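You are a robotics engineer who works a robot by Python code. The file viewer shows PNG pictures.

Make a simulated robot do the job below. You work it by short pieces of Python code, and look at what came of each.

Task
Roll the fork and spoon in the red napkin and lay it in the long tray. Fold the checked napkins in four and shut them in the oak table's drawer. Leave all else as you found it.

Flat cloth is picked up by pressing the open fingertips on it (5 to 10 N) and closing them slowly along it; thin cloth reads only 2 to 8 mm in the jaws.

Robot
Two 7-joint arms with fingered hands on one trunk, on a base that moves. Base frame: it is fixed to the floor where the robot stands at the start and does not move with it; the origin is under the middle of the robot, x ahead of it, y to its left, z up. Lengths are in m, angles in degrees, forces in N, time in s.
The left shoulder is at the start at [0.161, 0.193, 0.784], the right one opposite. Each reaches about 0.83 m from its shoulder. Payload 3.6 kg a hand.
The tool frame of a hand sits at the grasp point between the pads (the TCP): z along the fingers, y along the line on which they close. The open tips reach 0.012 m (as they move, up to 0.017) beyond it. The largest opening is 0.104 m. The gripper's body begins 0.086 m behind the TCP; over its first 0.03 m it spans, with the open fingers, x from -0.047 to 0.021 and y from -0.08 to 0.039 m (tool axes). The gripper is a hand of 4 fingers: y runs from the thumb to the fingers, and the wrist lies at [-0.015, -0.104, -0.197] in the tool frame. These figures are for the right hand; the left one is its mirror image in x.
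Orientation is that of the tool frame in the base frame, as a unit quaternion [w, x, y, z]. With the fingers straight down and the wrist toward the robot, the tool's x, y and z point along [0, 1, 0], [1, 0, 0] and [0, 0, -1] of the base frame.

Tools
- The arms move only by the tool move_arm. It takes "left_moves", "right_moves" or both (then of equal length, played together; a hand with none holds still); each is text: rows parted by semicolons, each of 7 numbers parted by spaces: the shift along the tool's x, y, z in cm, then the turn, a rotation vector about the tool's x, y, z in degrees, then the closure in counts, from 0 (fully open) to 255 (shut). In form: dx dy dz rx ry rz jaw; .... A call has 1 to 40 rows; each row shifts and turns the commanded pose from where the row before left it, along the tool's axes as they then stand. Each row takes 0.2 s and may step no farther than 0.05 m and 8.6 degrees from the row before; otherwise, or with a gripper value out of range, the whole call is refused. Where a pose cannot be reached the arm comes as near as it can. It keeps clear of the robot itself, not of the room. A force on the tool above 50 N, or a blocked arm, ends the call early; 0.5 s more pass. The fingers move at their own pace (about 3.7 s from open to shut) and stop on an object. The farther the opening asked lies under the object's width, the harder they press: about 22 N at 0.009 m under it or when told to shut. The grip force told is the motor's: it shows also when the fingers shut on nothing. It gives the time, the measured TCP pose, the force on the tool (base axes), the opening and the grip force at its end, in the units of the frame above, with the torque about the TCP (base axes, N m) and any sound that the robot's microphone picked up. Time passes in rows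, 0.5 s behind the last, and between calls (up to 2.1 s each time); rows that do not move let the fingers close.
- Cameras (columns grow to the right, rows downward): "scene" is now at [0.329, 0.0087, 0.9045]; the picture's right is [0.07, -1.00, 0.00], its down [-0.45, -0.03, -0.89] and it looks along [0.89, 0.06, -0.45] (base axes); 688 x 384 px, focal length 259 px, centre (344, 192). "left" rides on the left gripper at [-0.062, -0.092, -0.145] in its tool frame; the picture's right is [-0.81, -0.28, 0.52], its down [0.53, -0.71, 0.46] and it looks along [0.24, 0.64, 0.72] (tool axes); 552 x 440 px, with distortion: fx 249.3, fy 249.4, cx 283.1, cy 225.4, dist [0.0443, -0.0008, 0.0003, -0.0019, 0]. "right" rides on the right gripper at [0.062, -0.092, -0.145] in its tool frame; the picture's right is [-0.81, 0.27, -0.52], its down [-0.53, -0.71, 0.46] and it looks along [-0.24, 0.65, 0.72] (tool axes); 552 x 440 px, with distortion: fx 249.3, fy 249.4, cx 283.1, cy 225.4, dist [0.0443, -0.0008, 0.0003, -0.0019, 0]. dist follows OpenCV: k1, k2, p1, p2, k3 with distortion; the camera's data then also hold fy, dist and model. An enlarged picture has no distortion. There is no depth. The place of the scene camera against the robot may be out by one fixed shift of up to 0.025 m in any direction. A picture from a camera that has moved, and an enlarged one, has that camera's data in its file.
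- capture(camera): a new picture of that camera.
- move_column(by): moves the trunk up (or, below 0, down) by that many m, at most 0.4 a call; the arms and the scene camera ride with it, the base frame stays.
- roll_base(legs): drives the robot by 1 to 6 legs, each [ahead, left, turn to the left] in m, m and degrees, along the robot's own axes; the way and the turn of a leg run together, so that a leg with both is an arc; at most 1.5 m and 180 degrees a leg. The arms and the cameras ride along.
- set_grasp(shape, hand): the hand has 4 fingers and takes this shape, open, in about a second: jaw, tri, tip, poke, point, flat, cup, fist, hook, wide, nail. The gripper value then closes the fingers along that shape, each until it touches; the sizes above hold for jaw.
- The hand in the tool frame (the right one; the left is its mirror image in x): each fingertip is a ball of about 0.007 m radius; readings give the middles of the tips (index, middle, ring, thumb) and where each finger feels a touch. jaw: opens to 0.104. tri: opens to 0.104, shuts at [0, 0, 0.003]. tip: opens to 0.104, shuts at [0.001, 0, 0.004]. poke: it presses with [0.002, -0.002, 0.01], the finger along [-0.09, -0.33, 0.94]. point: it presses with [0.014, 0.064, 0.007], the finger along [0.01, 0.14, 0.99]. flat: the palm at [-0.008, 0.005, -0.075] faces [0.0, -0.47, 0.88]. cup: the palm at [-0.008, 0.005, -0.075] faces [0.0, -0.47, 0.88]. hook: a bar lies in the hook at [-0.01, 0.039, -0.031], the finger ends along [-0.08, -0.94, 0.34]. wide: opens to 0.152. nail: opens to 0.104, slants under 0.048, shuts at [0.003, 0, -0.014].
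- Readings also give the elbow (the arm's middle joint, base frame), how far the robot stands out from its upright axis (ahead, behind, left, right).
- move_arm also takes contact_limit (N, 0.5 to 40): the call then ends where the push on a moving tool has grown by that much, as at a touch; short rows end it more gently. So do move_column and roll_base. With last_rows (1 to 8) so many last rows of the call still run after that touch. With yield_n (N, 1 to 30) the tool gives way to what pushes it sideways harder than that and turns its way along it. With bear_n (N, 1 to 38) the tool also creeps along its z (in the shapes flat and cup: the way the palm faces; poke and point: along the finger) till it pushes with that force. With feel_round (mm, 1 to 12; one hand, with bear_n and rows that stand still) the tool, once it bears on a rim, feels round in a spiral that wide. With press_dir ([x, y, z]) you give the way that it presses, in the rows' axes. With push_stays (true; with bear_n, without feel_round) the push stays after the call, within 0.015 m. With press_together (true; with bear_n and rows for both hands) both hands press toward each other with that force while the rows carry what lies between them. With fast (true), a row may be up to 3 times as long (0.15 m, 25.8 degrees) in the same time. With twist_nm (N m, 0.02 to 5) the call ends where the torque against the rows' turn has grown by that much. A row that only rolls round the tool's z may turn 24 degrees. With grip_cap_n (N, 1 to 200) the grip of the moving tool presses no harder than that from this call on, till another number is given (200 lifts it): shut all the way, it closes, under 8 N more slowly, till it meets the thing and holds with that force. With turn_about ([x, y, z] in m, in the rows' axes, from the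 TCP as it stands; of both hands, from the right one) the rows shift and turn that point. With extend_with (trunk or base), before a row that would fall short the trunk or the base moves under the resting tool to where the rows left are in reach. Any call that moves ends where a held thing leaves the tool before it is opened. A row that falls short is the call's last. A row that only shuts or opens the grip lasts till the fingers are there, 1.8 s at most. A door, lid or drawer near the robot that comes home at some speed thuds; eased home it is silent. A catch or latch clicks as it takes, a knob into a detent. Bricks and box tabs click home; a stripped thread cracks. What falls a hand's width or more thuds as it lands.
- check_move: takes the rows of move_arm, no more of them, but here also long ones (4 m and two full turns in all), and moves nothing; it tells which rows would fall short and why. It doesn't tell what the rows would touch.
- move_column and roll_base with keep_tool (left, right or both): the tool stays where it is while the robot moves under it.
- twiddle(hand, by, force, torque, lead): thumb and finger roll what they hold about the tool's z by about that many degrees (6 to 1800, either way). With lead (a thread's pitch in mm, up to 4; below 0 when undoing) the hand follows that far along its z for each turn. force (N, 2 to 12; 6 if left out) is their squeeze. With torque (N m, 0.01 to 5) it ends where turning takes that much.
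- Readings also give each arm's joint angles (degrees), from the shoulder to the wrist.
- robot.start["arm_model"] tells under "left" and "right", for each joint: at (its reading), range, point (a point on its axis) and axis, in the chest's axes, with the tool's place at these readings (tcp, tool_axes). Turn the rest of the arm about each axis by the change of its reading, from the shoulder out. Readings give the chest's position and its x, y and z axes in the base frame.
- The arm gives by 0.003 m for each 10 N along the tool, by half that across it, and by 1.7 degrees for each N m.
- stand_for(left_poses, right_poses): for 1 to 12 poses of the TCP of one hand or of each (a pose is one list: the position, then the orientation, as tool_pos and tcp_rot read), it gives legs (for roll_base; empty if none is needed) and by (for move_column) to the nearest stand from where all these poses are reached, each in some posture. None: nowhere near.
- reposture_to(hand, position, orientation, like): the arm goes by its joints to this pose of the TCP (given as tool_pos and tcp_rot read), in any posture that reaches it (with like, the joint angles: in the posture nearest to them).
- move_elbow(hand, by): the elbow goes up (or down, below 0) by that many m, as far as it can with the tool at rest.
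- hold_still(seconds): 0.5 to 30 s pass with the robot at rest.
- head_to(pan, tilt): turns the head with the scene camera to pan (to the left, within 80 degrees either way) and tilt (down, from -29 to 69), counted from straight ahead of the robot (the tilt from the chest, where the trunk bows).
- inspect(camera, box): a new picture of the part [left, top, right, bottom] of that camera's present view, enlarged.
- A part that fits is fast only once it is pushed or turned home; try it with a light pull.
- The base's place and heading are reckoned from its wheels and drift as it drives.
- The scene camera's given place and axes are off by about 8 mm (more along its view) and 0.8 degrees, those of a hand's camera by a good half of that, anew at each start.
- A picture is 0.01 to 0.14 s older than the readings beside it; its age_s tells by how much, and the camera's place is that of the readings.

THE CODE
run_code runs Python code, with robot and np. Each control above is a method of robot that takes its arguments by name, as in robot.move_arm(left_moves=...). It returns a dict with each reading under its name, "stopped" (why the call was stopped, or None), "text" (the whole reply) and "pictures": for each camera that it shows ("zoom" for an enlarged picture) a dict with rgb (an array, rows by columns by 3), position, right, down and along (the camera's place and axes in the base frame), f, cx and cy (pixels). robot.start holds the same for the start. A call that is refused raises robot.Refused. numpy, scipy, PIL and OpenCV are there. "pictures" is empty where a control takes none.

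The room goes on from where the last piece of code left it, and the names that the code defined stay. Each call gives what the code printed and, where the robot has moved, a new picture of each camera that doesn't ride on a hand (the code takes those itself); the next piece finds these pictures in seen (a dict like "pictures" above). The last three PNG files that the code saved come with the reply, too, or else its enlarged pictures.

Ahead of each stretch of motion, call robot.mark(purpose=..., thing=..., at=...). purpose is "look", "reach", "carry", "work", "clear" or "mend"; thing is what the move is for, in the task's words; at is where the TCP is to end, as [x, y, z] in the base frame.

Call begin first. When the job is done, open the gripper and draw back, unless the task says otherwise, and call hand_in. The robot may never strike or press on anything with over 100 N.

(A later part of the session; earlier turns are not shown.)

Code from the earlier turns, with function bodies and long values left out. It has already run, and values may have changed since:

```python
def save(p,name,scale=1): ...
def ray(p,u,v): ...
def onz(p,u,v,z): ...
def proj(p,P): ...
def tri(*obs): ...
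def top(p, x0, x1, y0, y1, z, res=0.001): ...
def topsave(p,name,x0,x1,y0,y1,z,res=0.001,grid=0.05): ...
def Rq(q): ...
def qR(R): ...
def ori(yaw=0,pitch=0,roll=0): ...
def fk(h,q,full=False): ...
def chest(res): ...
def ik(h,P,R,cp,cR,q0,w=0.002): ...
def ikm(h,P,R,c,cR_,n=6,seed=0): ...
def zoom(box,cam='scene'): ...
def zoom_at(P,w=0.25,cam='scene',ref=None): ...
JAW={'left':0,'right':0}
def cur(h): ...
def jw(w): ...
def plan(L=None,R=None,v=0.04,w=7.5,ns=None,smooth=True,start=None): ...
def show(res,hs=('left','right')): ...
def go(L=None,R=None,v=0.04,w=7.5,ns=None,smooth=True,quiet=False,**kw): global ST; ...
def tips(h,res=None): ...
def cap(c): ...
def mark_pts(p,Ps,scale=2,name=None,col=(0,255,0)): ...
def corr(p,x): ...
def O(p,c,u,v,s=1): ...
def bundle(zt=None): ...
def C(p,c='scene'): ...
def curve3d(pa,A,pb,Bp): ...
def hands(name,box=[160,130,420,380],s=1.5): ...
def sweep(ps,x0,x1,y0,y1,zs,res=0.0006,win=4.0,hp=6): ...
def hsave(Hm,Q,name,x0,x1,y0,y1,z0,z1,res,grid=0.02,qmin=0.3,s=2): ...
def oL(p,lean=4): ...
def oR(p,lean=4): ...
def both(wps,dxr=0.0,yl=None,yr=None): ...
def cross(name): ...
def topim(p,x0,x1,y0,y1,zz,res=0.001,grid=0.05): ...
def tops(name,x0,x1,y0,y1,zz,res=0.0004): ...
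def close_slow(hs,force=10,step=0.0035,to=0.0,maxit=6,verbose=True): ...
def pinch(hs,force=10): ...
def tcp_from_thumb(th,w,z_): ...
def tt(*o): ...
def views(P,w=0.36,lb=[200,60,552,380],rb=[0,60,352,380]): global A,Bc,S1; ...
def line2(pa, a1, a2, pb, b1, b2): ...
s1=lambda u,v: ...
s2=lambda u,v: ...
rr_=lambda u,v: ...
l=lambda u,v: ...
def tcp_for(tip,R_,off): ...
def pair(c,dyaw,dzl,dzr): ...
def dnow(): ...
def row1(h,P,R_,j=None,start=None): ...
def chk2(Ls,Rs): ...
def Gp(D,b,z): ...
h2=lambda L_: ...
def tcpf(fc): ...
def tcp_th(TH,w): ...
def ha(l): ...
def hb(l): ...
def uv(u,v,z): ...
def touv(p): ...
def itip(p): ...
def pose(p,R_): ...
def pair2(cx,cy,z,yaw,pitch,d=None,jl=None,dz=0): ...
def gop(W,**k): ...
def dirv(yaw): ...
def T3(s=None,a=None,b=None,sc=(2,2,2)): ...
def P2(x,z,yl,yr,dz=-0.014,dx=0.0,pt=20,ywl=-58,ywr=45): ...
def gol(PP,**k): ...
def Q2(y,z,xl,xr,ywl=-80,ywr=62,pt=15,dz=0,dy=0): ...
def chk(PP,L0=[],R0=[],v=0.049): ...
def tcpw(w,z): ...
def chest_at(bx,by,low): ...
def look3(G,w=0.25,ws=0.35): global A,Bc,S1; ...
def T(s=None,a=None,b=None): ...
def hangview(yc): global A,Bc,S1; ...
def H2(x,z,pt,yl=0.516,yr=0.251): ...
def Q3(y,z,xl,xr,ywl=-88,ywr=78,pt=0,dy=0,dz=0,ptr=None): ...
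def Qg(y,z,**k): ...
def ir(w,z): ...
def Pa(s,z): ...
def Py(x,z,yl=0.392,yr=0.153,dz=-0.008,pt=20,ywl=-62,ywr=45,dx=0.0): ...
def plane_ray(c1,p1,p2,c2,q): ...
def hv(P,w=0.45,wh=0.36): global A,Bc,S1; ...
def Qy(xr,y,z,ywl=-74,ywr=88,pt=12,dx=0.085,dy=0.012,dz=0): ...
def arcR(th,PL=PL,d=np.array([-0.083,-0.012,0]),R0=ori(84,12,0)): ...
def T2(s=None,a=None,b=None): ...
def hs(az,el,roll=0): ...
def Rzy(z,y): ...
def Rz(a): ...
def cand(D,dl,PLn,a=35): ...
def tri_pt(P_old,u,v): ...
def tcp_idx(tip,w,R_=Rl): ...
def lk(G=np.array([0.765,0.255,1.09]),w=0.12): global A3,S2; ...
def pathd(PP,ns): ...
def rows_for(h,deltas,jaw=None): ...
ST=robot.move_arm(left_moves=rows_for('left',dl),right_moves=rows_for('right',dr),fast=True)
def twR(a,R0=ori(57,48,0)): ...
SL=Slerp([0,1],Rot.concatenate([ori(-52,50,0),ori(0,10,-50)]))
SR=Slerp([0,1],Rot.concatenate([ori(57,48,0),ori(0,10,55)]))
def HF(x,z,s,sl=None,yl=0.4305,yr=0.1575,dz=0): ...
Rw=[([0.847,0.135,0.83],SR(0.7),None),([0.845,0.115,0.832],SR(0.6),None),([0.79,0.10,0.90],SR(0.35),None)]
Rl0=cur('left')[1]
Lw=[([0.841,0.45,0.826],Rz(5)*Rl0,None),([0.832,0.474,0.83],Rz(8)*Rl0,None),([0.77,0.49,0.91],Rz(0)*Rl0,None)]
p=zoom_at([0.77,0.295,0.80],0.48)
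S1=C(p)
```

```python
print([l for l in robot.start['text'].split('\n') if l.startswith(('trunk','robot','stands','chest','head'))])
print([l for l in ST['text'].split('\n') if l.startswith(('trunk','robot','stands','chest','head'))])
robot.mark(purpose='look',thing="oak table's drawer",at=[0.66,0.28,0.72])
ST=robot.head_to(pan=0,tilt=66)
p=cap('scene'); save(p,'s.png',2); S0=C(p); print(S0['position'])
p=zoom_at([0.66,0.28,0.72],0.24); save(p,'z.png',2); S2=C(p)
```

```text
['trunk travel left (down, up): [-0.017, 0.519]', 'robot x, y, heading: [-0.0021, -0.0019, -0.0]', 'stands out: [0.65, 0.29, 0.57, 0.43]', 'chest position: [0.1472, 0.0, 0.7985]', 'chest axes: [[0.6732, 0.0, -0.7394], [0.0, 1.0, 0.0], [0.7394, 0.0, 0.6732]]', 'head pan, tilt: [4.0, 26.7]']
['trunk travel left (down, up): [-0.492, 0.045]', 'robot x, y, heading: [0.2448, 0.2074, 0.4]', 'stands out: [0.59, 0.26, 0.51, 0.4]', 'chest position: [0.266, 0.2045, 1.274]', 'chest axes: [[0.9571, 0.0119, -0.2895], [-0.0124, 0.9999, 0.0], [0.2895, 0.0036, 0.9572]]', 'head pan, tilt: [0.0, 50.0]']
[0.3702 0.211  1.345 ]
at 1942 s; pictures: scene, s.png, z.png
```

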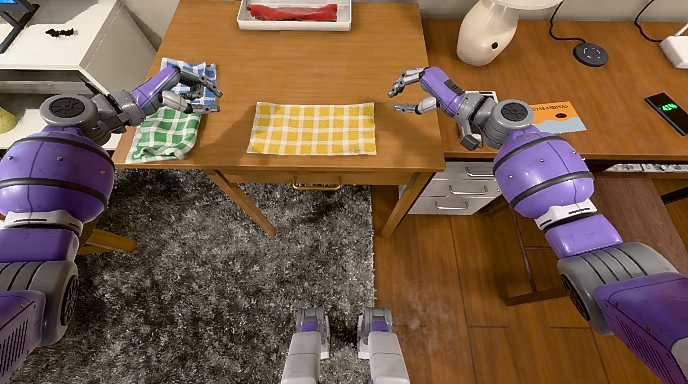

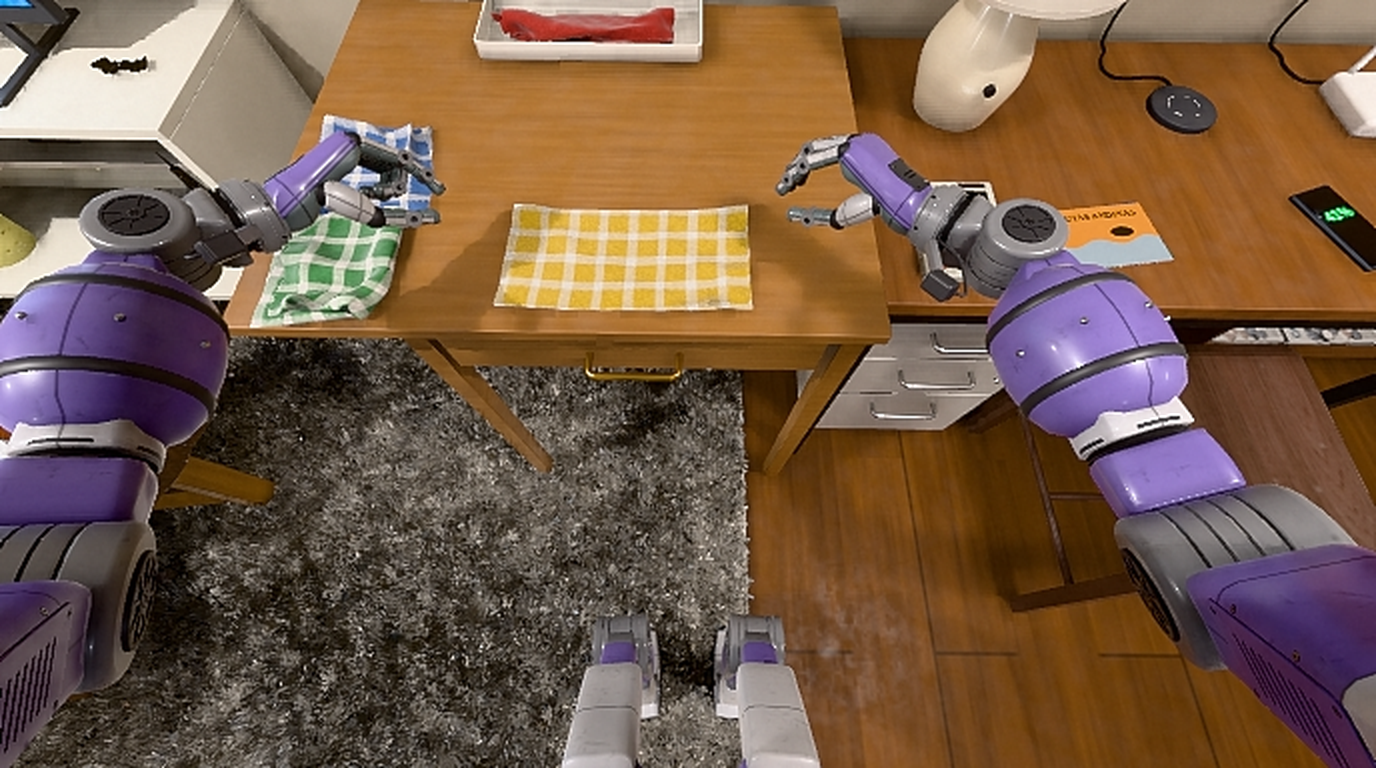

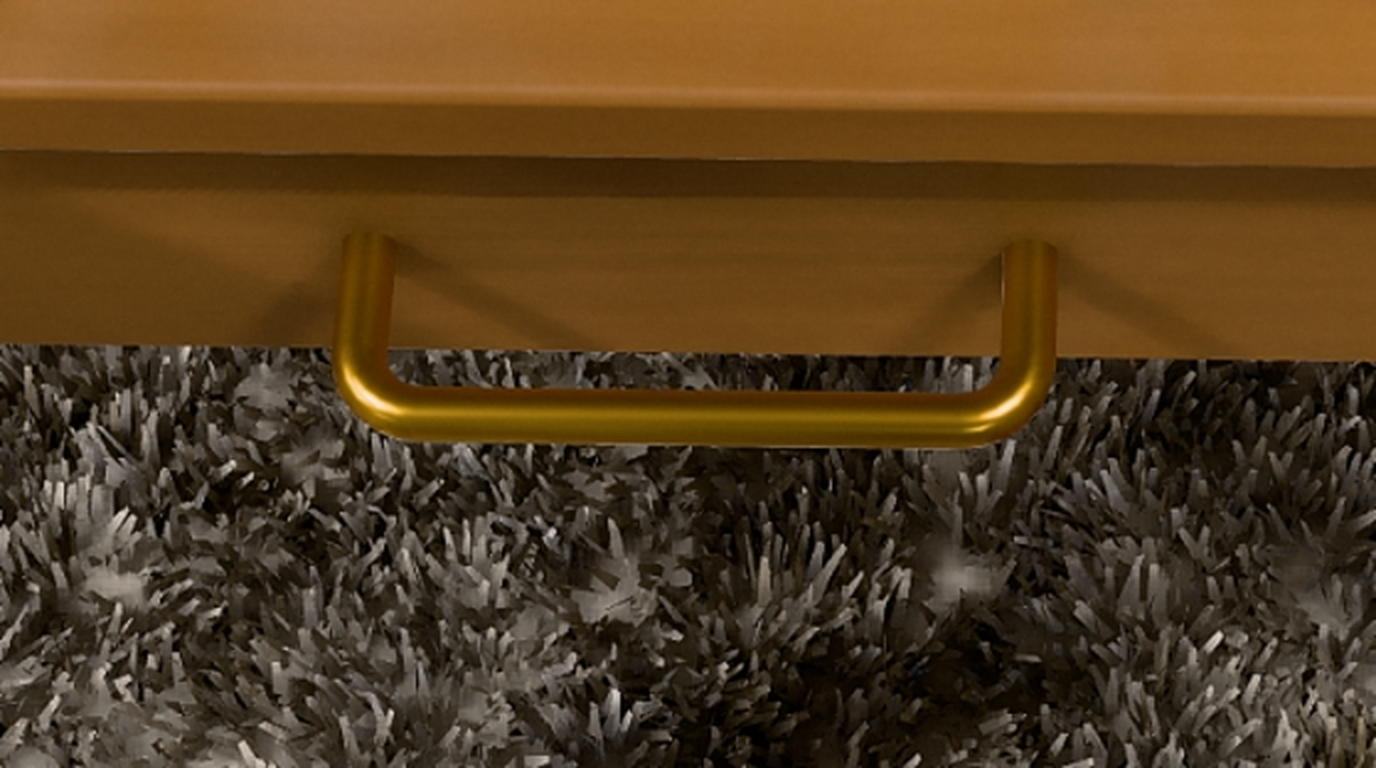

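```python
for z in (0.4,0.45,0.5): print(np.round(onz(S0,620/2,615/2,z),3),np.round(onz(S0,600/2,767/2,z+0.25),3))
SA=S2  # first view of the handle
def q(R_): x=R_.as_quat(); return [x[3],x[0],x[1],x[2]]
def pz(p,R_): return list(map(float,p))+list(map(float,q(R_)))
t=robot.stand_for(left_poses=[pz([0.83,0.2945,0.812],ori(-90,1,0)),pz([0.62,0.15,0.70],ori(-90,0,0)),pz([0.62,0.40,0.70],ori(-90,0,0))],right_poses=[pz([0.735,0.2945,0.812],ori(80,0,0)),pz([0.525,0.15,0.70],ori(80,0,0)),pz([0.525,0.40,0.70],ori(80,0,0))]); print(t['text'][:400])
t=robot.stand_for(right_poses=[pz([0.655,0.28,0.72],ori(0,50,0)),pz([0.39,0.28,0.72],ori(0,50,0))]); print(t['text'][:400])
```

```text
[0.363 0.322 0.4  ] [0.212 0.305 0.65 ]
[0.364 0.316 0.45 ] [0.223 0.298 0.7  ]
[0.364 0.311 0.5  ] [0.234 0.292 0.75 ]
legs: []
by: -0.2
legs: [[-0.15, -0.225, 0.0], [0.0, 0.0, 30.0]]
by: -0.3
at 1942 s; pictures: scene
```

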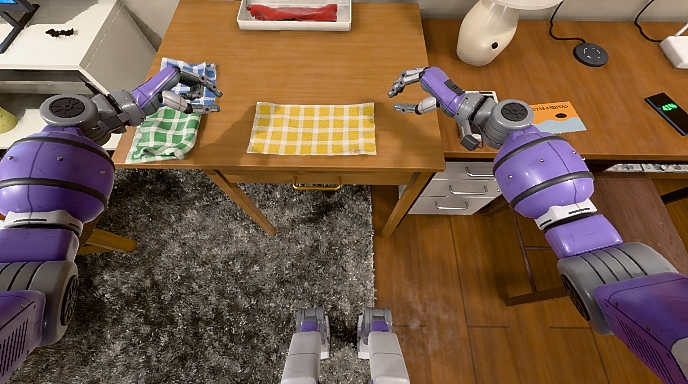

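```python
robot.mark(purpose='reach',thing="oak table's drawer",at=[0.655,0.28,0.72])
ST=robot.move_column(by=-0.2,keep_tool='both'); show(ST); print([l for l in ST['text'].split('\n') if l.startswith(('trunk','robot','stands','chest','head'))], ST['left_elbow'],ST['right_elbow'])
def chk1(h,W):
    p,r=cur(h); rows=[]
    for a in W:
        p1=np.array(a[0],float); r1=a[1]
        rows.append('%.3f %.3f %.3f %.3f %.3f %.3f %d'%(*(r.inv().apply(p1-p)*100),*np.degrees((r.inv()*r1).as_rotvec()),JAW[h])); p,r=p1,r1
    return robot.check_move(**{h+'_moves':'; '.join(rows)})['text'].split('\n'+h+' fingertips')[0][:300]
for bx,by in [(-0.2,0.0),(-0.2,0.12),(-0.24,0.0),(-0.24,0.1),(-0.2,0.2)]:
    for pt in (50,):
        o=np.array([-bx,-by,0])
        print(bx,by,pt,chk1('right',[(np.array([0.60,0.28,0.76])+o,ori(0,pt,0)),(np.array([0.658,0.28,0.72])+o,ori(0,pt,0)),(np.array([0.52,0.28,0.72])+o,ori(0,pt,0)),(np.array([0.39,0.28,0.72])+o,ori(0,pt,0)),(np.array([0.36,0.28,0.75])+o,ori(0,pt,0))]))
```

```text
t 1945.6 stopped: None
left [0.7705, 0.4912, 0.9121] ypr [ -8.6  24.6 -42. ] F [0.1, 0.7, 0.6] w 0.016 g 0.1 q [38, 57, 12, 106, 105, -52, -4]
right [0.7902, 0.0998, 0.9015] ypr [28.7 40.4 27.7] F [0.5, -1.2, 0.1] w 0.012 g 0.1 q [58, 56, -26, 117, 91, -26, -7]
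  > stops so far: 1, the hardest at 62 N
['trunk travel left (down, up): [-0.292, 0.245]', 'robot x, y, heading: [0.2447, 0.2074, 0.4]', 'stands out: [0.59, 0.29, 0.55, 0.52]', 'chest position: [0.3191, 0.2052, 1.0737]', 'chest axes: [[0.8222, 0.0102, -0.5691], [-0.0125, 0.9999, 0.0], [0.5691, 0.0071, 0.8223]]', 'head pan, tilt: [0.0, 65.9]'] [0.369, 0.663, 0.898] [0.438, -0.237, 0.903]
-0.2 0.0 50 every row is in reach
-0.2 0.12 50 every row is in reach
-0.24 0.0 50 every row is in reach
-0.24 0.1 50 every row is in reach
-0.2 0.2 50 every row is in reach
at 1946 s; pictures: scene
```

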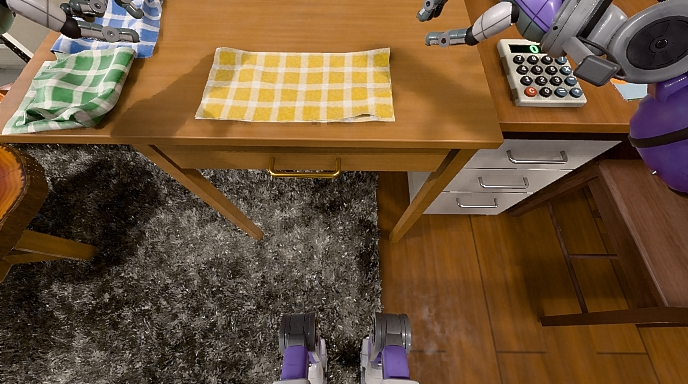

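```python
p=zoom_at([0.66,0.28,0.72],0.24); SB=C(p); save(p,'a.png',2)
ST=robot.roll_base(legs=[[-0.2,0.09,0]]); show(ST); print(ST['robot x, y, heading'])
ST=robot.head_to(pan=0,tilt=38)
p=zoom_at([0.66,0.28,0.72],0.24); SC=C(p); save(p,'z.png',2); print(SA['position'],SB['position'],SC['position'])
```

```text
t 1947.5 stopped: None
left [0.5652, 0.5817, 0.9112] ypr [ -8.2  24.2 -42.2] F [0.5, 0.8, 0.5] w 0.016 g 0.2 q [38, 57, 12, 106, 105, -52, -3]
right [0.5867, 0.1903, 0.9006] ypr [28.9 40.3 27.8] F [0.5, -1.4, 0.3] w 0.012 g 0.0 q [58, 56, -26, 117, 91, -26, -8]
  > stops so far: 1, the hardest at 62 N
[0.0457, 0.2927, 0.7]
[0.3702 0.211  1.345 ] [0.4415 0.2119 1.1323] [0.2727 0.3016 1.178 ]
at 1949 s; pictures: scene, a.png, z.png
```

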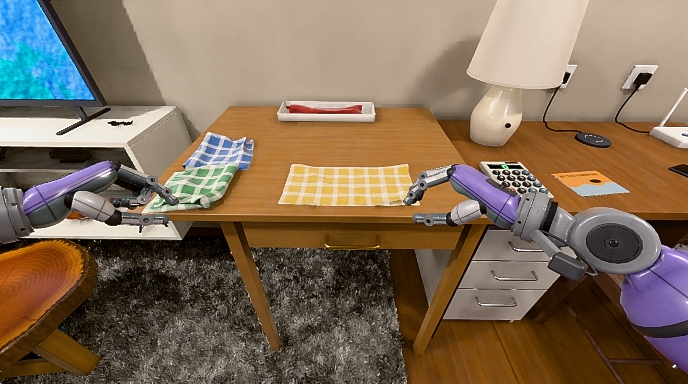

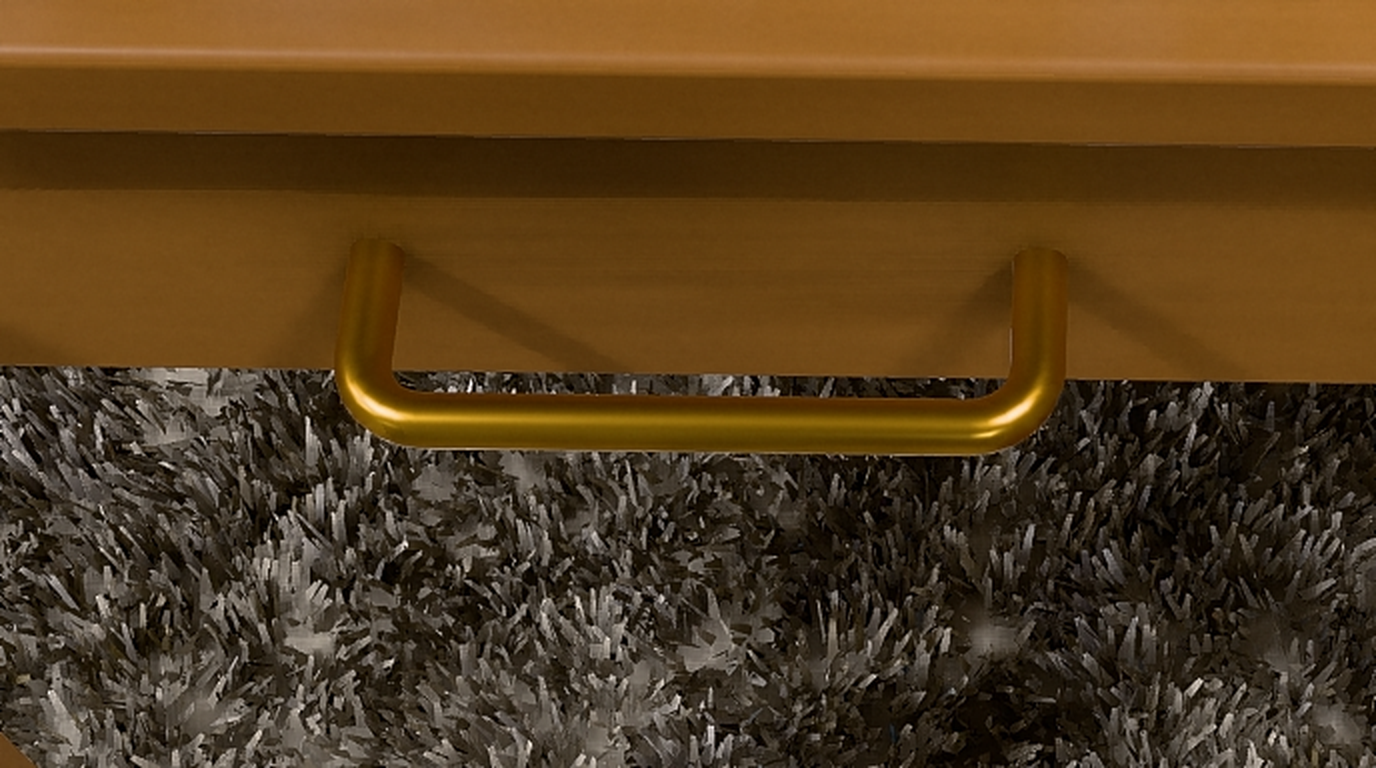

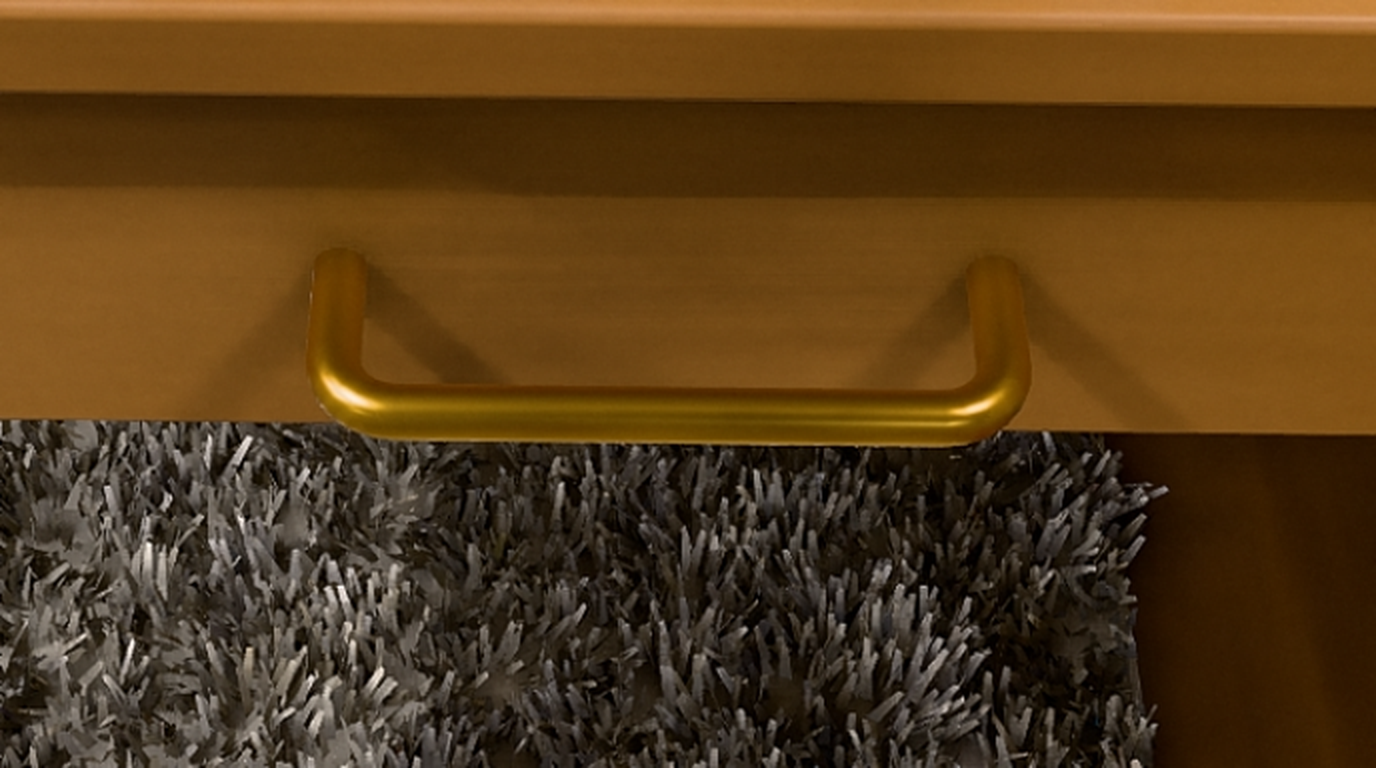

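```python
def t3(a,b,c): return tt((SA,a[0]/2,a[1]/2),(SB,b[0]/2,b[1]/2),(SC,c[0]/2,c[1]/2))
print('bar mid',t3((693,419),(700,424),(668,414)))
print('left root',t3((370,243),(378,250),(339,265)),'right root',t3((1030,249),(1040,259),(994,272)))
print('bends',t3((378,402),(380,406),(352,399)),t3((1010,410),(1020,416),(985,405)))
H0=np.array(t3((693,419),(700,424),(668,414))[0])
Rh=ori(0,52,0); zh=Rh.apply([0,0,1])
robot.mark(purpose='reach',thing="oak table's drawer",at=H0.tolist())
r=go(R=[([0.575,0.24,0.85],ori(10,48,10),jw(0.03)),(H0-0.07*zh,Rh,jw(0.036))],ns=[3,4])
b=zoom_at(H0,0.2,'right'); B2=C(b,'right'); save(b,'b.png',2)
p=zoom_at(H0,0.3); S2=C(p); save(p,'z.png',2)
```

```text
bar mid ([0.6605, 0.2866, 0.7086], [0.0007, 0.0007, 0.0007])
left root ([0.6955, 0.3489, 0.7093], [0.0008, 0.001, 0.0003]) right root ([0.696, 0.2251, 0.7085], [0.0008, 0.0009, 0.0002])
bends ([0.6622, 0.3443, 0.7104], [0.0006, 0.0007, 0.0002]) ([0.6632, 0.2286, 0.7085], [0.0008, 0.0012, 0.0014])
t 1951.7 stopped: None
right [0.6051, 0.2861, 0.7518] ypr [-0.1 51.8  0.1] F [0.4, -1.4, 0.0] w 0.0335 g 0.0 q [29, -5, -27, 106, -69, -30, 59]
  > right joints allow a turn about the tool's z of: [10.0, -320.0]
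  > stops so far: 1, the hardest at 62 N
at 1952 s; pictures: scene, b.png, z.png
```

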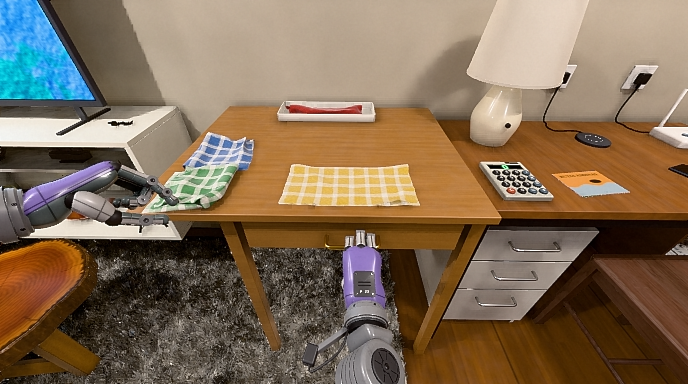

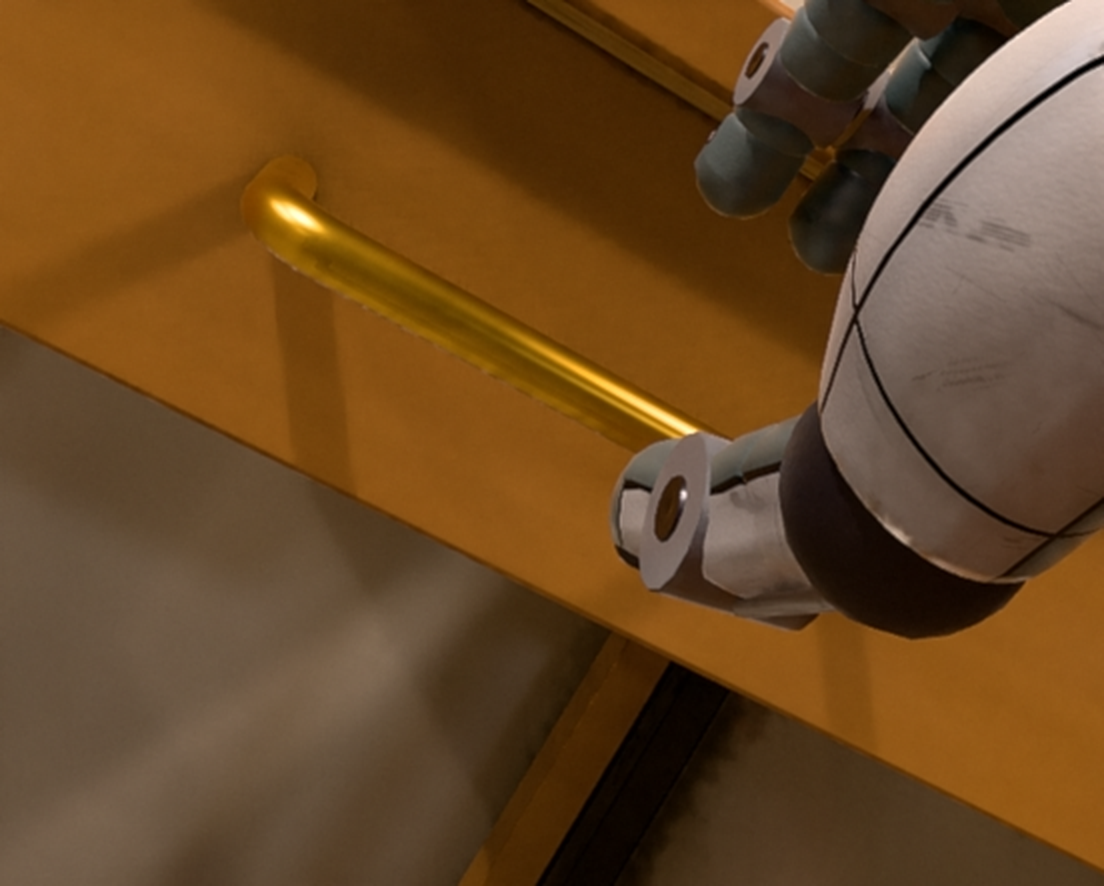

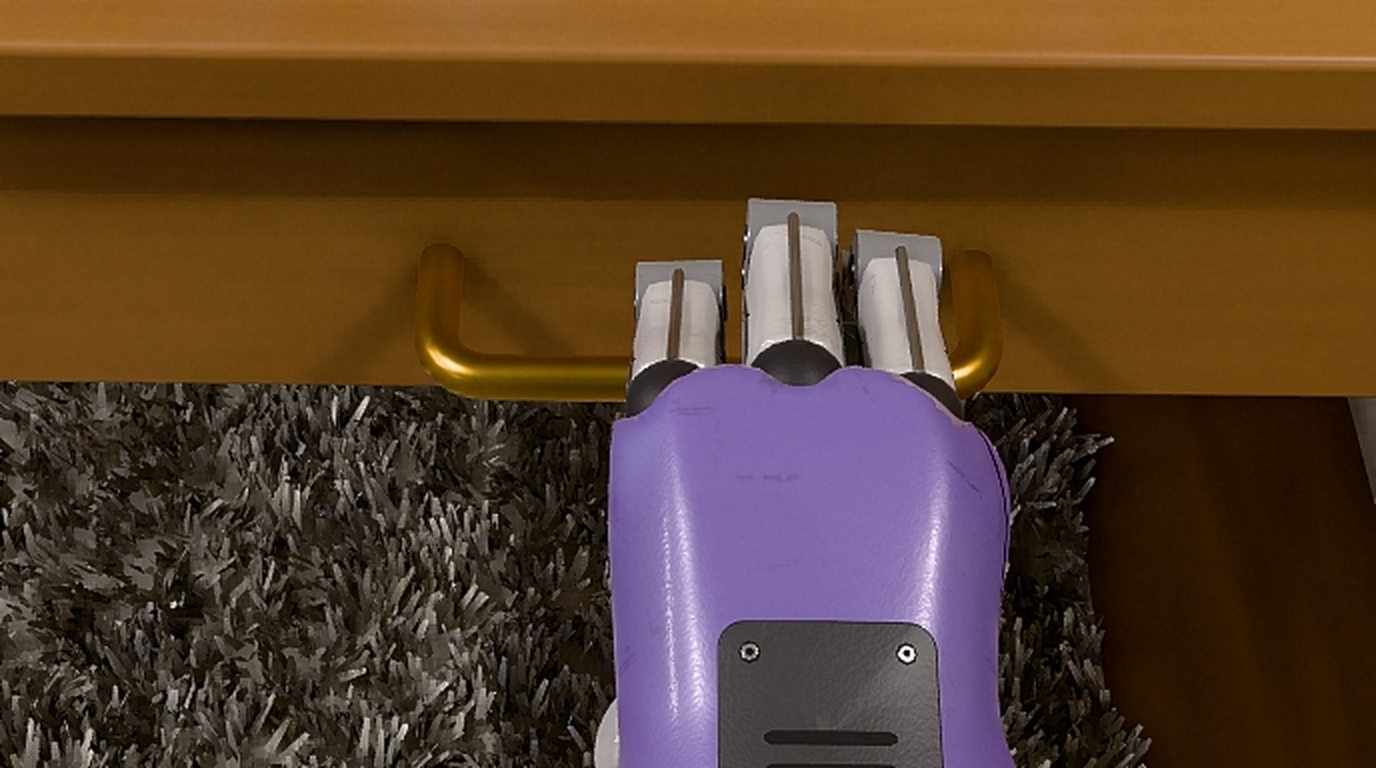

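```python
print('root',tt((S2,441/2,258/2),(B2,284/2,186/2)),'bend',tt((S2,455/2,365/2),(B2,280/2,225/2)))
def onx(c,u,v,x): o,d=ray(c,u,v); return o+d*(x-o[0])/d[0]
def ony(c,u,v,y): o,d=ray(c,u,v); return o+d*(y-o[1])/d[1]
print('bar',np.round(onx(B2,540/2,368/2,0.6605),4),'front bottom',np.round(onx(B2,400/2,523/2,0.696),4),'front top',np.round(onx(B2,620/2,62/2,0.696),4))
o,d=ray(S2,600/2,378/2); print('scene bar at z',[np.round(onz(S2,600/2,378/2,z),4) for z in (0.705,0.71,0.715)])
```

```text
root ([0.6814, 0.3469, 0.7243], [0.0005, 0.0005]) bend ([0.651, 0.3428, 0.7241], [0.0004, 0.0004])
bar [0.6605 0.2933 0.7219] front bottom [0.696  0.2932 0.6747] front top [0.696  0.3044 0.7753]
scene bar at z [array([0.6637, 0.3113, 0.705 ]), array([0.6596, 0.3112, 0.71  ]), array([0.6555, 0.3111, 0.715 ])]
at 1952 s; pictures: none, as the robot has not moved
```

```python
print('table edge',np.round(onz(S2,688/2,50/2,0.799),4),'top underside',np.round(onx(S2,688/2,122/2,0.668),4),'front bottom',np.round(onx(S2,300/2,383/2,0.6814),4),np.round(onx(B2,400/2,523/2,0.6814),4))
H=np.array([0.6495,0.2865,0.7235]); Pg=H+np.array([0,0.008,0])+0.001*zh
r=go(R=[(Pg-0.03*zh,Rh,jw(0.034)),(Pg,Rh,jw(0.032))],ns=[3,3],contact_limit=6); print(tips('right'))
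b=zoom_at(H,0.14,'right'); B2=C(b,'right'); save(b,'b.png',2)
```

```text
table edge [0.6715 0.2932 0.799 ] top underside [0.668  0.2929 0.7818] front bottom [0.6814 0.3824 0.6804] [0.6814 0.296  0.68  ]
t 1954.3 stopped: None
right [0.6506, 0.2944, 0.7231] ypr [ 0.2 52.2 -0.1] F [0.5, -1.3, -0.2] w 0.0316 g 0.2 q [41, 0, -34, 92, -75, -35, 76]
  > right joints allow a turn about the tool's z of: [50.0, -140.0]
  > stops so far: 1, the hardest at 62 N
[[0.6682 0.3003 0.7388]
 [0.668  0.2833 0.7389]
 [0.6649 0.2667 0.7425]
 [0.637  0.2939 0.7017]]
at 1954 s; pictures: scene, b.png
```

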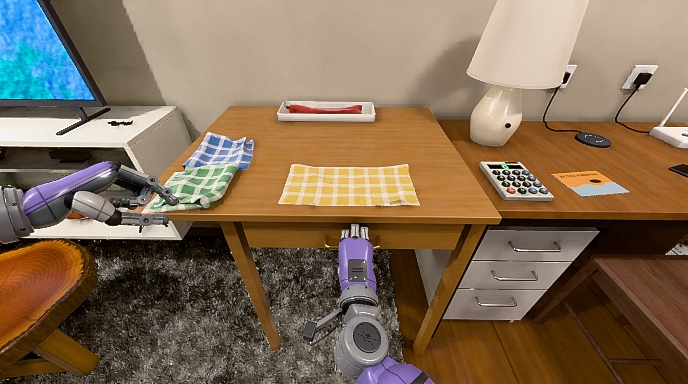

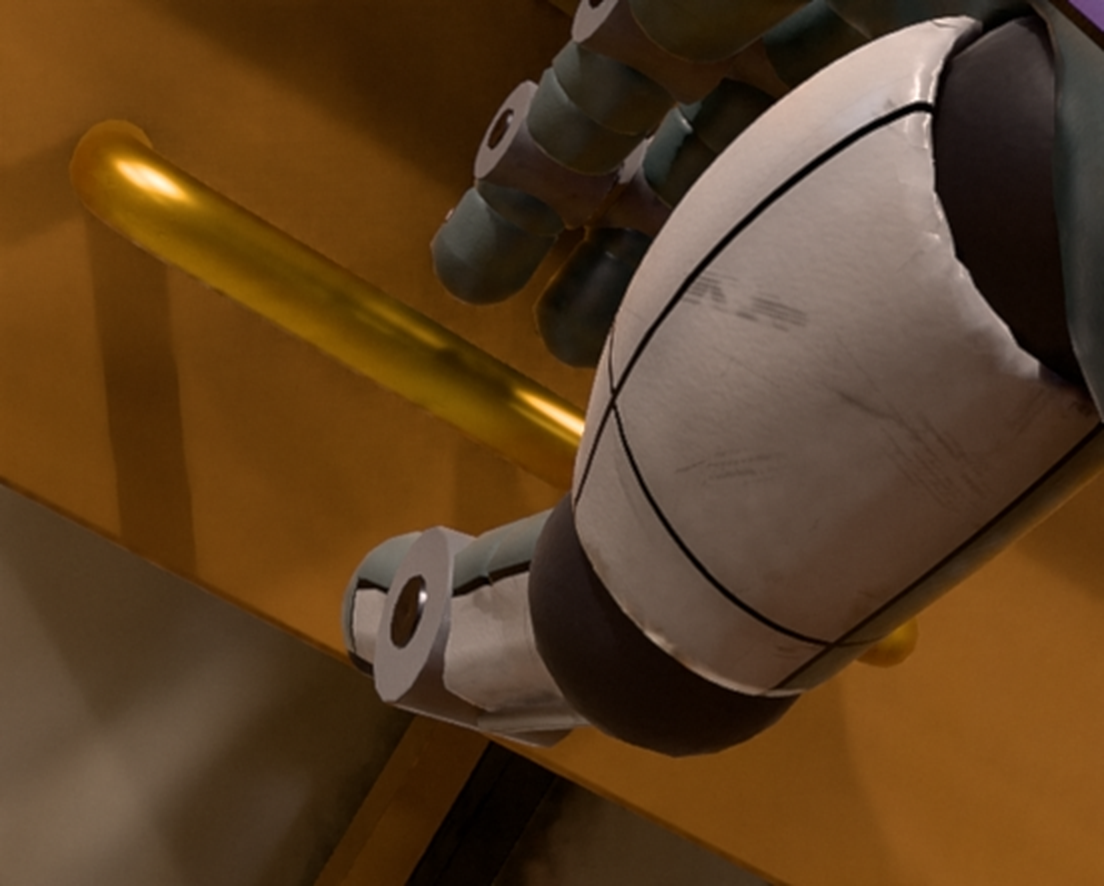

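```python
robot.mark(purpose='work',thing="oak table's drawer",at=[0.39,0.2945,0.722])
P0=cur('right')[0]+0.003*zh
r=go(R=[(P0,Rh,jw(0.025)),(None,None,255),(None,None,255)],ns=[1,5,2],smooth=False,grip_cap_n=200); print(ST['right_fingertips'])
if r['right_gripper_width']>0.005:
    P1=cur('right')[0]
    r=go(R=[(P1+[-0.06,0,0],None,None)],ns=[6],yield_n=6,contact_limit=25); print(ST['right_fingertips'])
b=zoom_at(cur('right')[0],0.14,'right'); save(b,'b.png',1.5)
```

```text
t 1957.1 stopped: None
right [0.655, 0.2933, 0.7177] ypr [ 0.2 52.2 -0.1] F [3.4, -1.5, -3.5] w 0.005 g 21.8 q [42, 2, -35, 91, -75, -36, 79]
  > left_mean force: [0.46, 0.65, 0.49]
  > right_mean force: [1.93, -1.27, -1.54]
  > right_touch: [[0.0079, 0.0045, -0.0036], [-0.0104, 0.0043, -0.0042], [-0.0272, 0.0044, -0.0036], [0.0007, -0.0029, -0.005]]
  > right joints allow a turn about the tool's z of: [50.0, -130.0]
  > stops so far: 1, the hardest at 62 N
[[0.0066, 0.0052, 0.0023], [-0.01, 0.0054, 0.0018], [-0.0275, 0.0075, 0.0008], [0.0011, -0.0042, 0.001]]
at 1957 s; pictures: scene, b.png
```

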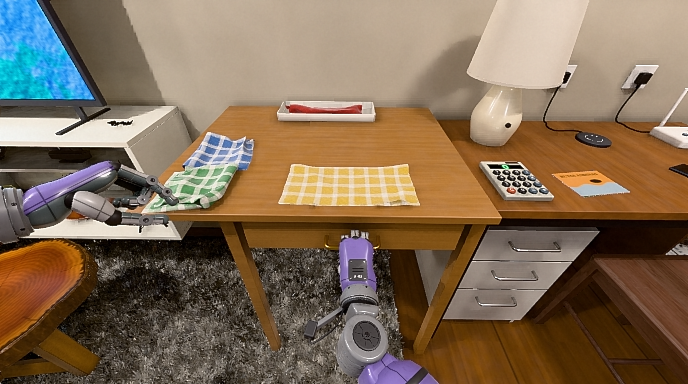

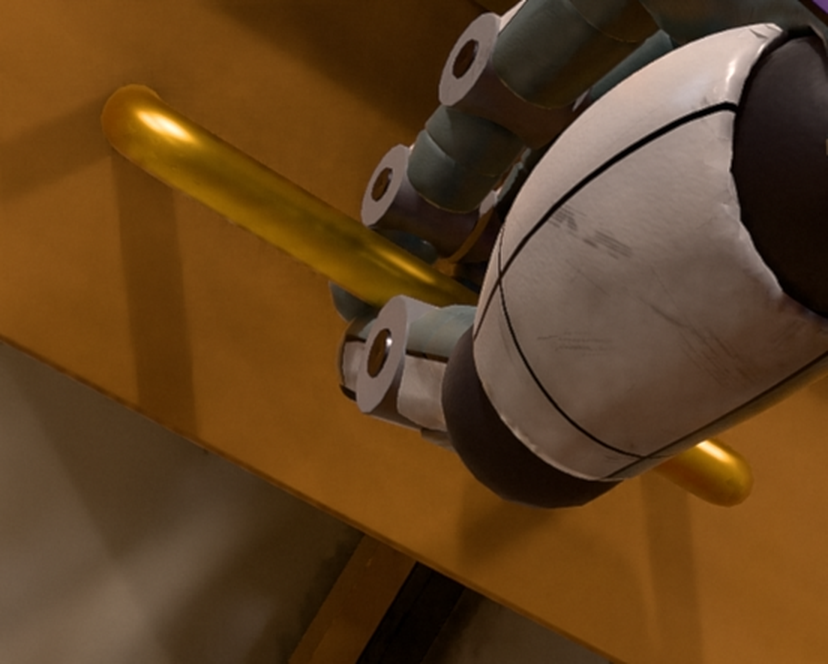

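```python
P1=cur('right')[0]
r=go(R=[(P1+[-0.27,0,0],None,None)],ns=[24],yield_n=6,contact_limit=22); print(ST['right_fingertips'])
p=zoom_at([0.55,0.28,0.72],0.75); S2=C(p); save(p,'z.png',2)
```

```text
t 1968.3 stopped: None
right [0.3845, 0.2944, 0.718] ypr [ 0.3 52.4 -0.1] F [3.5, -1.0, -4.4] w 0.0031 g 22.3 q [5, 14, -52, 119, -105, -53, 90]
  > right_touch: [[0.0017, 0.0039, -0.0041], [-0.0084, 0.0013, -0.0023], [-0.0282, 0.0045, -0.0045], [-0.0003, -0.0031, -0.0044]]
  > right joints allow a turn about the tool's z of: [0.0, -100.0]
  > stops so far: 1, the hardest at 62 N
[[0.0015, 0.0034, 0.0018], [-0.0106, 0.0039, 0.0016], [-0.0281, 0.0079, -0.0007], [-0.0011, -0.0053, 0.0008]]
at 1968 s; pictures: scene, z.png
```

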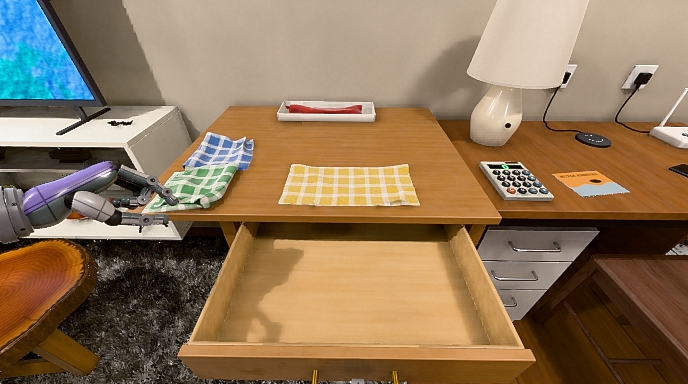

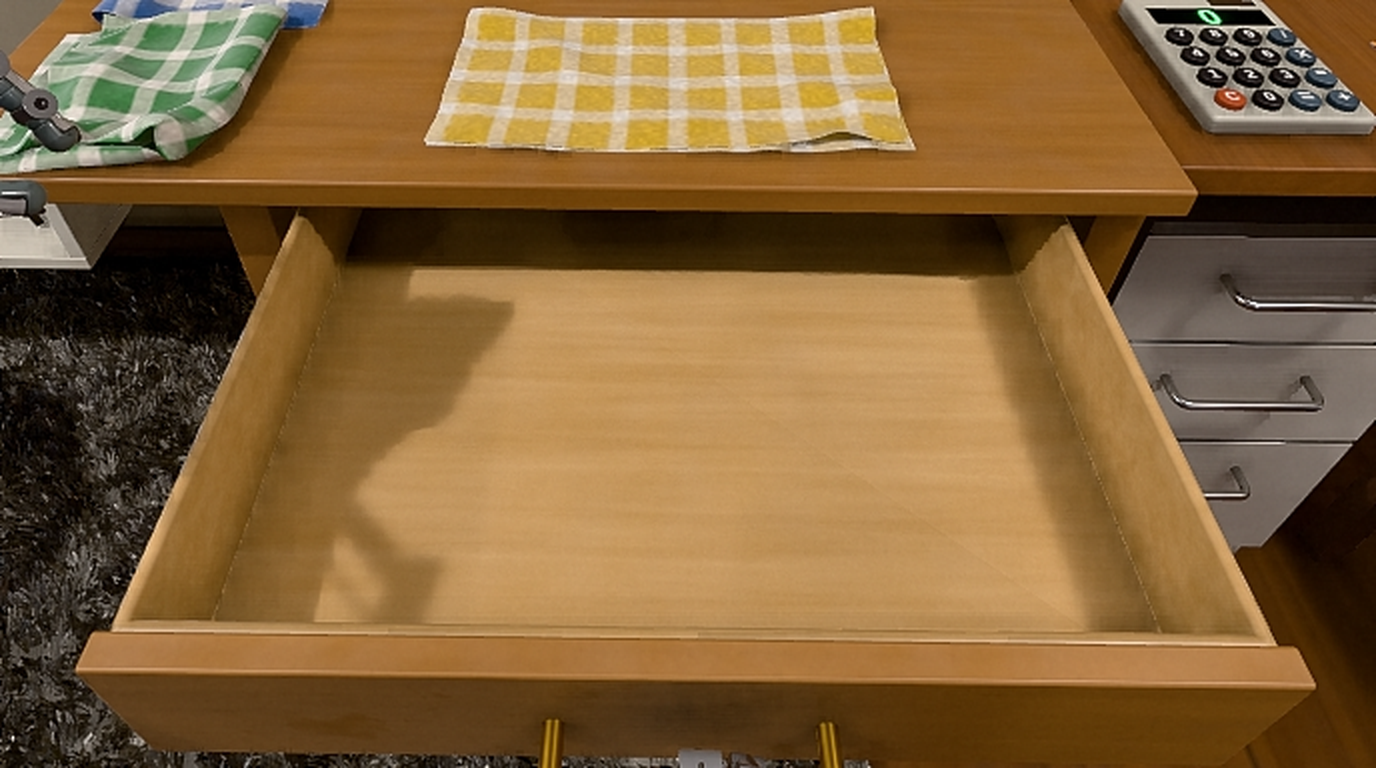

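```python
print('front top corners',np.round(onx(S2,78/2,670/2,0.411),4),np.round(onx(S2,1313/2,687/2,0.411),4))
for zt in (0.76,0.768):
    a1=onz(S2,133/2,621/2,zt); a2=onz(S2,1256/2,634/2,zt); b1=onz(S2,303/2,222/2,zt); b2=onz(S2,1063/2,228/2,zt)
    print(zt,np.round([a1,a2,b1,b2],3).tolist())
    print('  floor',np.round([ony(S2,215/2,618/2,a1[1]),ony(S2,345/2,265/2,b1[1]),ony(S2,1157/2,628/2,a2[1]),ony(S2,1013/2,272/2,b2[1])],3).tolist())
print('yellow',np.round([onz(S2,u/2,v/2,0.803) for u,v in [(426,145),(915,150),(470,10),(875,10)]],3).tolist())
```

```text
front top corners [0.411 0.534 0.775] [0.411  0.0424 0.7793]
0.76 [[0.435, 0.529, 0.76], [0.438, 0.043, 0.76], [0.675, 0.531, 0.76], [0.677, 0.043, 0.76]]
  floor [[0.467, 0.529, 0.684], [0.71, 0.531, 0.679], [0.471, 0.043, 0.68], [0.713, 0.043, 0.676]]
0.768 [[0.432, 0.524, 0.768], [0.435, 0.048, 0.768], [0.667, 0.527, 0.768], [0.67, 0.048, 0.768]]
  floor [[0.463, 0.524, 0.693], [0.701, 0.527, 0.689], [0.467, 0.048, 0.689], [0.705, 0.048, 0.686]]
yellow [[0.702, 0.451, 0.803], [0.702, 0.14, 0.803], [0.862, 0.451, 0.803], [0.867, 0.136, 0.803]]
at 1968 s; pictures: none, as the robot has not moved
```

```python
robot.mark(purpose='clear',thing="oak table's drawer",at=[0.40,0.22,0.90])
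P1=cur('right')[0]
r=go(R=[(None,None,jw(0.032))],ns=[1],quiet=True)
Rw=[(P1-0.032*zh,Rh,None),(P1+[-0.03,-0.01,0.09],ori(8,42,0),None),([0.44,0.25,0.90],ori(35,22,0),jw(0.045)),([0.535,0.27,0.90],ori(70,8,0),jw(0.049))]
Lw=[([0.57,0.57,0.915],ori(-15,22,-35),None),([0.58,0.53,0.92],ori(-30,18,-22),None),([0.61,0.45,0.92],ori(-55,12,-10),None),([0.635,0.345,0.90],ori(-80,6,0),None)]
print(chk(list(zip(Lw,Rw))))
r=gol(list(zip(Lw,Rw)),ns=[2,3,5,5]); print(ST['left_elbow'],ST['right_elbow'])
ST=robot.set_grasp(shape='jaw',hand='left'); JAW['left']=0
```

```text
right hand would fall short: row 2, 3, 4 (row 2: joint 4 at its end (1 is at the shoulder); short by 0.012 m and 2.0 degrees; another posture of the arm reaches the last pose; with extend_with the robot looks for a place from which the rows are in reach)
NOT MOVED right hand would fall short: row 5, 6, 7, 8, 9, 10, 11, 12, 13, 14, 15, 16 (row 5: joint 4 at its end (1 is at the shoulder); short by 0.012 m and 2.0 degrees; another posture of the arm reaches the last pose; with extend_with the robot looks for a place from which the rows are in reach)
left fingertips at the last pose, as now bent (base frame): [[0.638, 0.33, 0.898], [0.641, 0.355, 0.947], [0.657, 0.362, 0.955], [0.633, 0.359, 0.896]]
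right fingertips at the last pose, as now bent (base frame): [[0.536, 0.294, 0.903], [0.552, 0.288, 0.903], [0.567, 0.282, 0.907], [0.525, 0.248, 0.897]]
[0.163, 0.752, 0.899] [-0.003, 0.045, 0.787]
at 1972 s; pictures: scene
```

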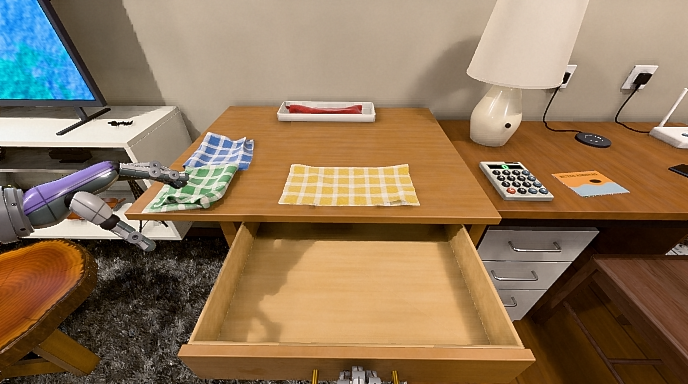

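```python
Rw=[(P1-0.03*zh,Rh,None),(P1+[-0.02,0.06,0.075],ori(0,55,0),None),([0.45,0.36,0.875],ori(10,40,0),jw(0.045)),([0.56,0.30,0.89],ori(60,10,0),jw(0.049))]
Lw=[([0.57,0.58,0.915],ori(-15,22,-35),jw(0.08)),([0.58,0.57,0.92],ori(-30,18,-22),jw(0.065)),([0.62,0.52,0.92],ori(-55,12,-10),jw(0.05)),([0.655,0.40,0.90],ori(-80,6,0),jw(0.049))]
r=gol(list(zip(Lw,Rw)),ns=[2,3,5,6]); print(ST['left_elbow'],ST['right_elbow'])
```

```text
t 1976.5 stopped: None
left [0.6555, 0.3992, 0.9006] ypr [-80.1   5.9   0.1] F [0.1, 0.9, 0.7] w 0.0497 g 0.1 q [101, 26, -38, 71, 87, -90, -47]
right [0.5581, 0.2992, 0.8937] ypr [60.1 10.1 -0.3] F [0.0, -1.1, -0.2] w 0.0473 g 0.1 q [80, 19, -29, 114, 57, -90, -3]
  > left joints allow a turn about the tool's z of: [50.0, -200.0]
  > right joints allow a turn about the tool's z of: [60.0, -180.0]
  > stops so far: 1, the hardest at 62 N
[0.399, 0.613, 0.969] [0.365, 0.015, 0.869]
at 1976 s; pictures: scene
```

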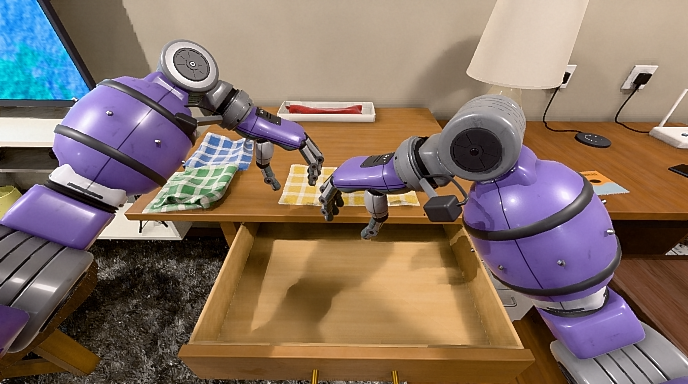

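```python
robot.mark(purpose='reach',thing='yellow checked napkin',at=[0.728,0.2945,0.85])
ST=robot.move_elbow(hand='right',by=0.2); show(ST,['right']); print(ST['left_elbow'],ST['right_elbow'])
o=np.array([-0.2,0,0])
print(chk([((np.array([0.826,0.2945,z])+o,ori(-90,1,0),None),(np.array([0.728,0.2945,z])+o,ori(80,0,0),None)) for z in (0.85,0.812,0.97)]+[((np.array([0.60,y,z])+o,ori(-90,1,0),None),(np.array([0.503,y,z])+o,ori(80,0,0),None)) for y,z in ((0.08,0.93),(0.08,0.84),(0.2,0.705))]))
```

```text
t 1978.3 stopped: None
right [0.558, 0.2995, 0.8932] ypr [59.9 10.2 -0.2] F [0.3, -1.1, 0.1] w 0.0473 g 0.1 q [125, 44, -89, 115, 78, -45, 17]
  > stops so far: 1, the hardest at 62 N
[0.399, 0.614, 0.968] [0.383, -0.09, 1.065]
left hand would fall short: row 5, 6 (row 5: the arm would meet the other arm; short by 0.031 m and 0.0 degrees; another posture of the arm reaches the last pose; with extend_with the robot looks for a place from which the rows are in reach)
right hand would fall short: row 4, 5, 6 (row 4: joint 4 at its end (1 is at the shoulder); short by 0.068 m and 0.0 degrees; the last pose is in reach with the trunk moved by 0.05 m; with extend_with the robot looks for a place from which the rows are in reach)
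at 1978 s; pictures: scene
```

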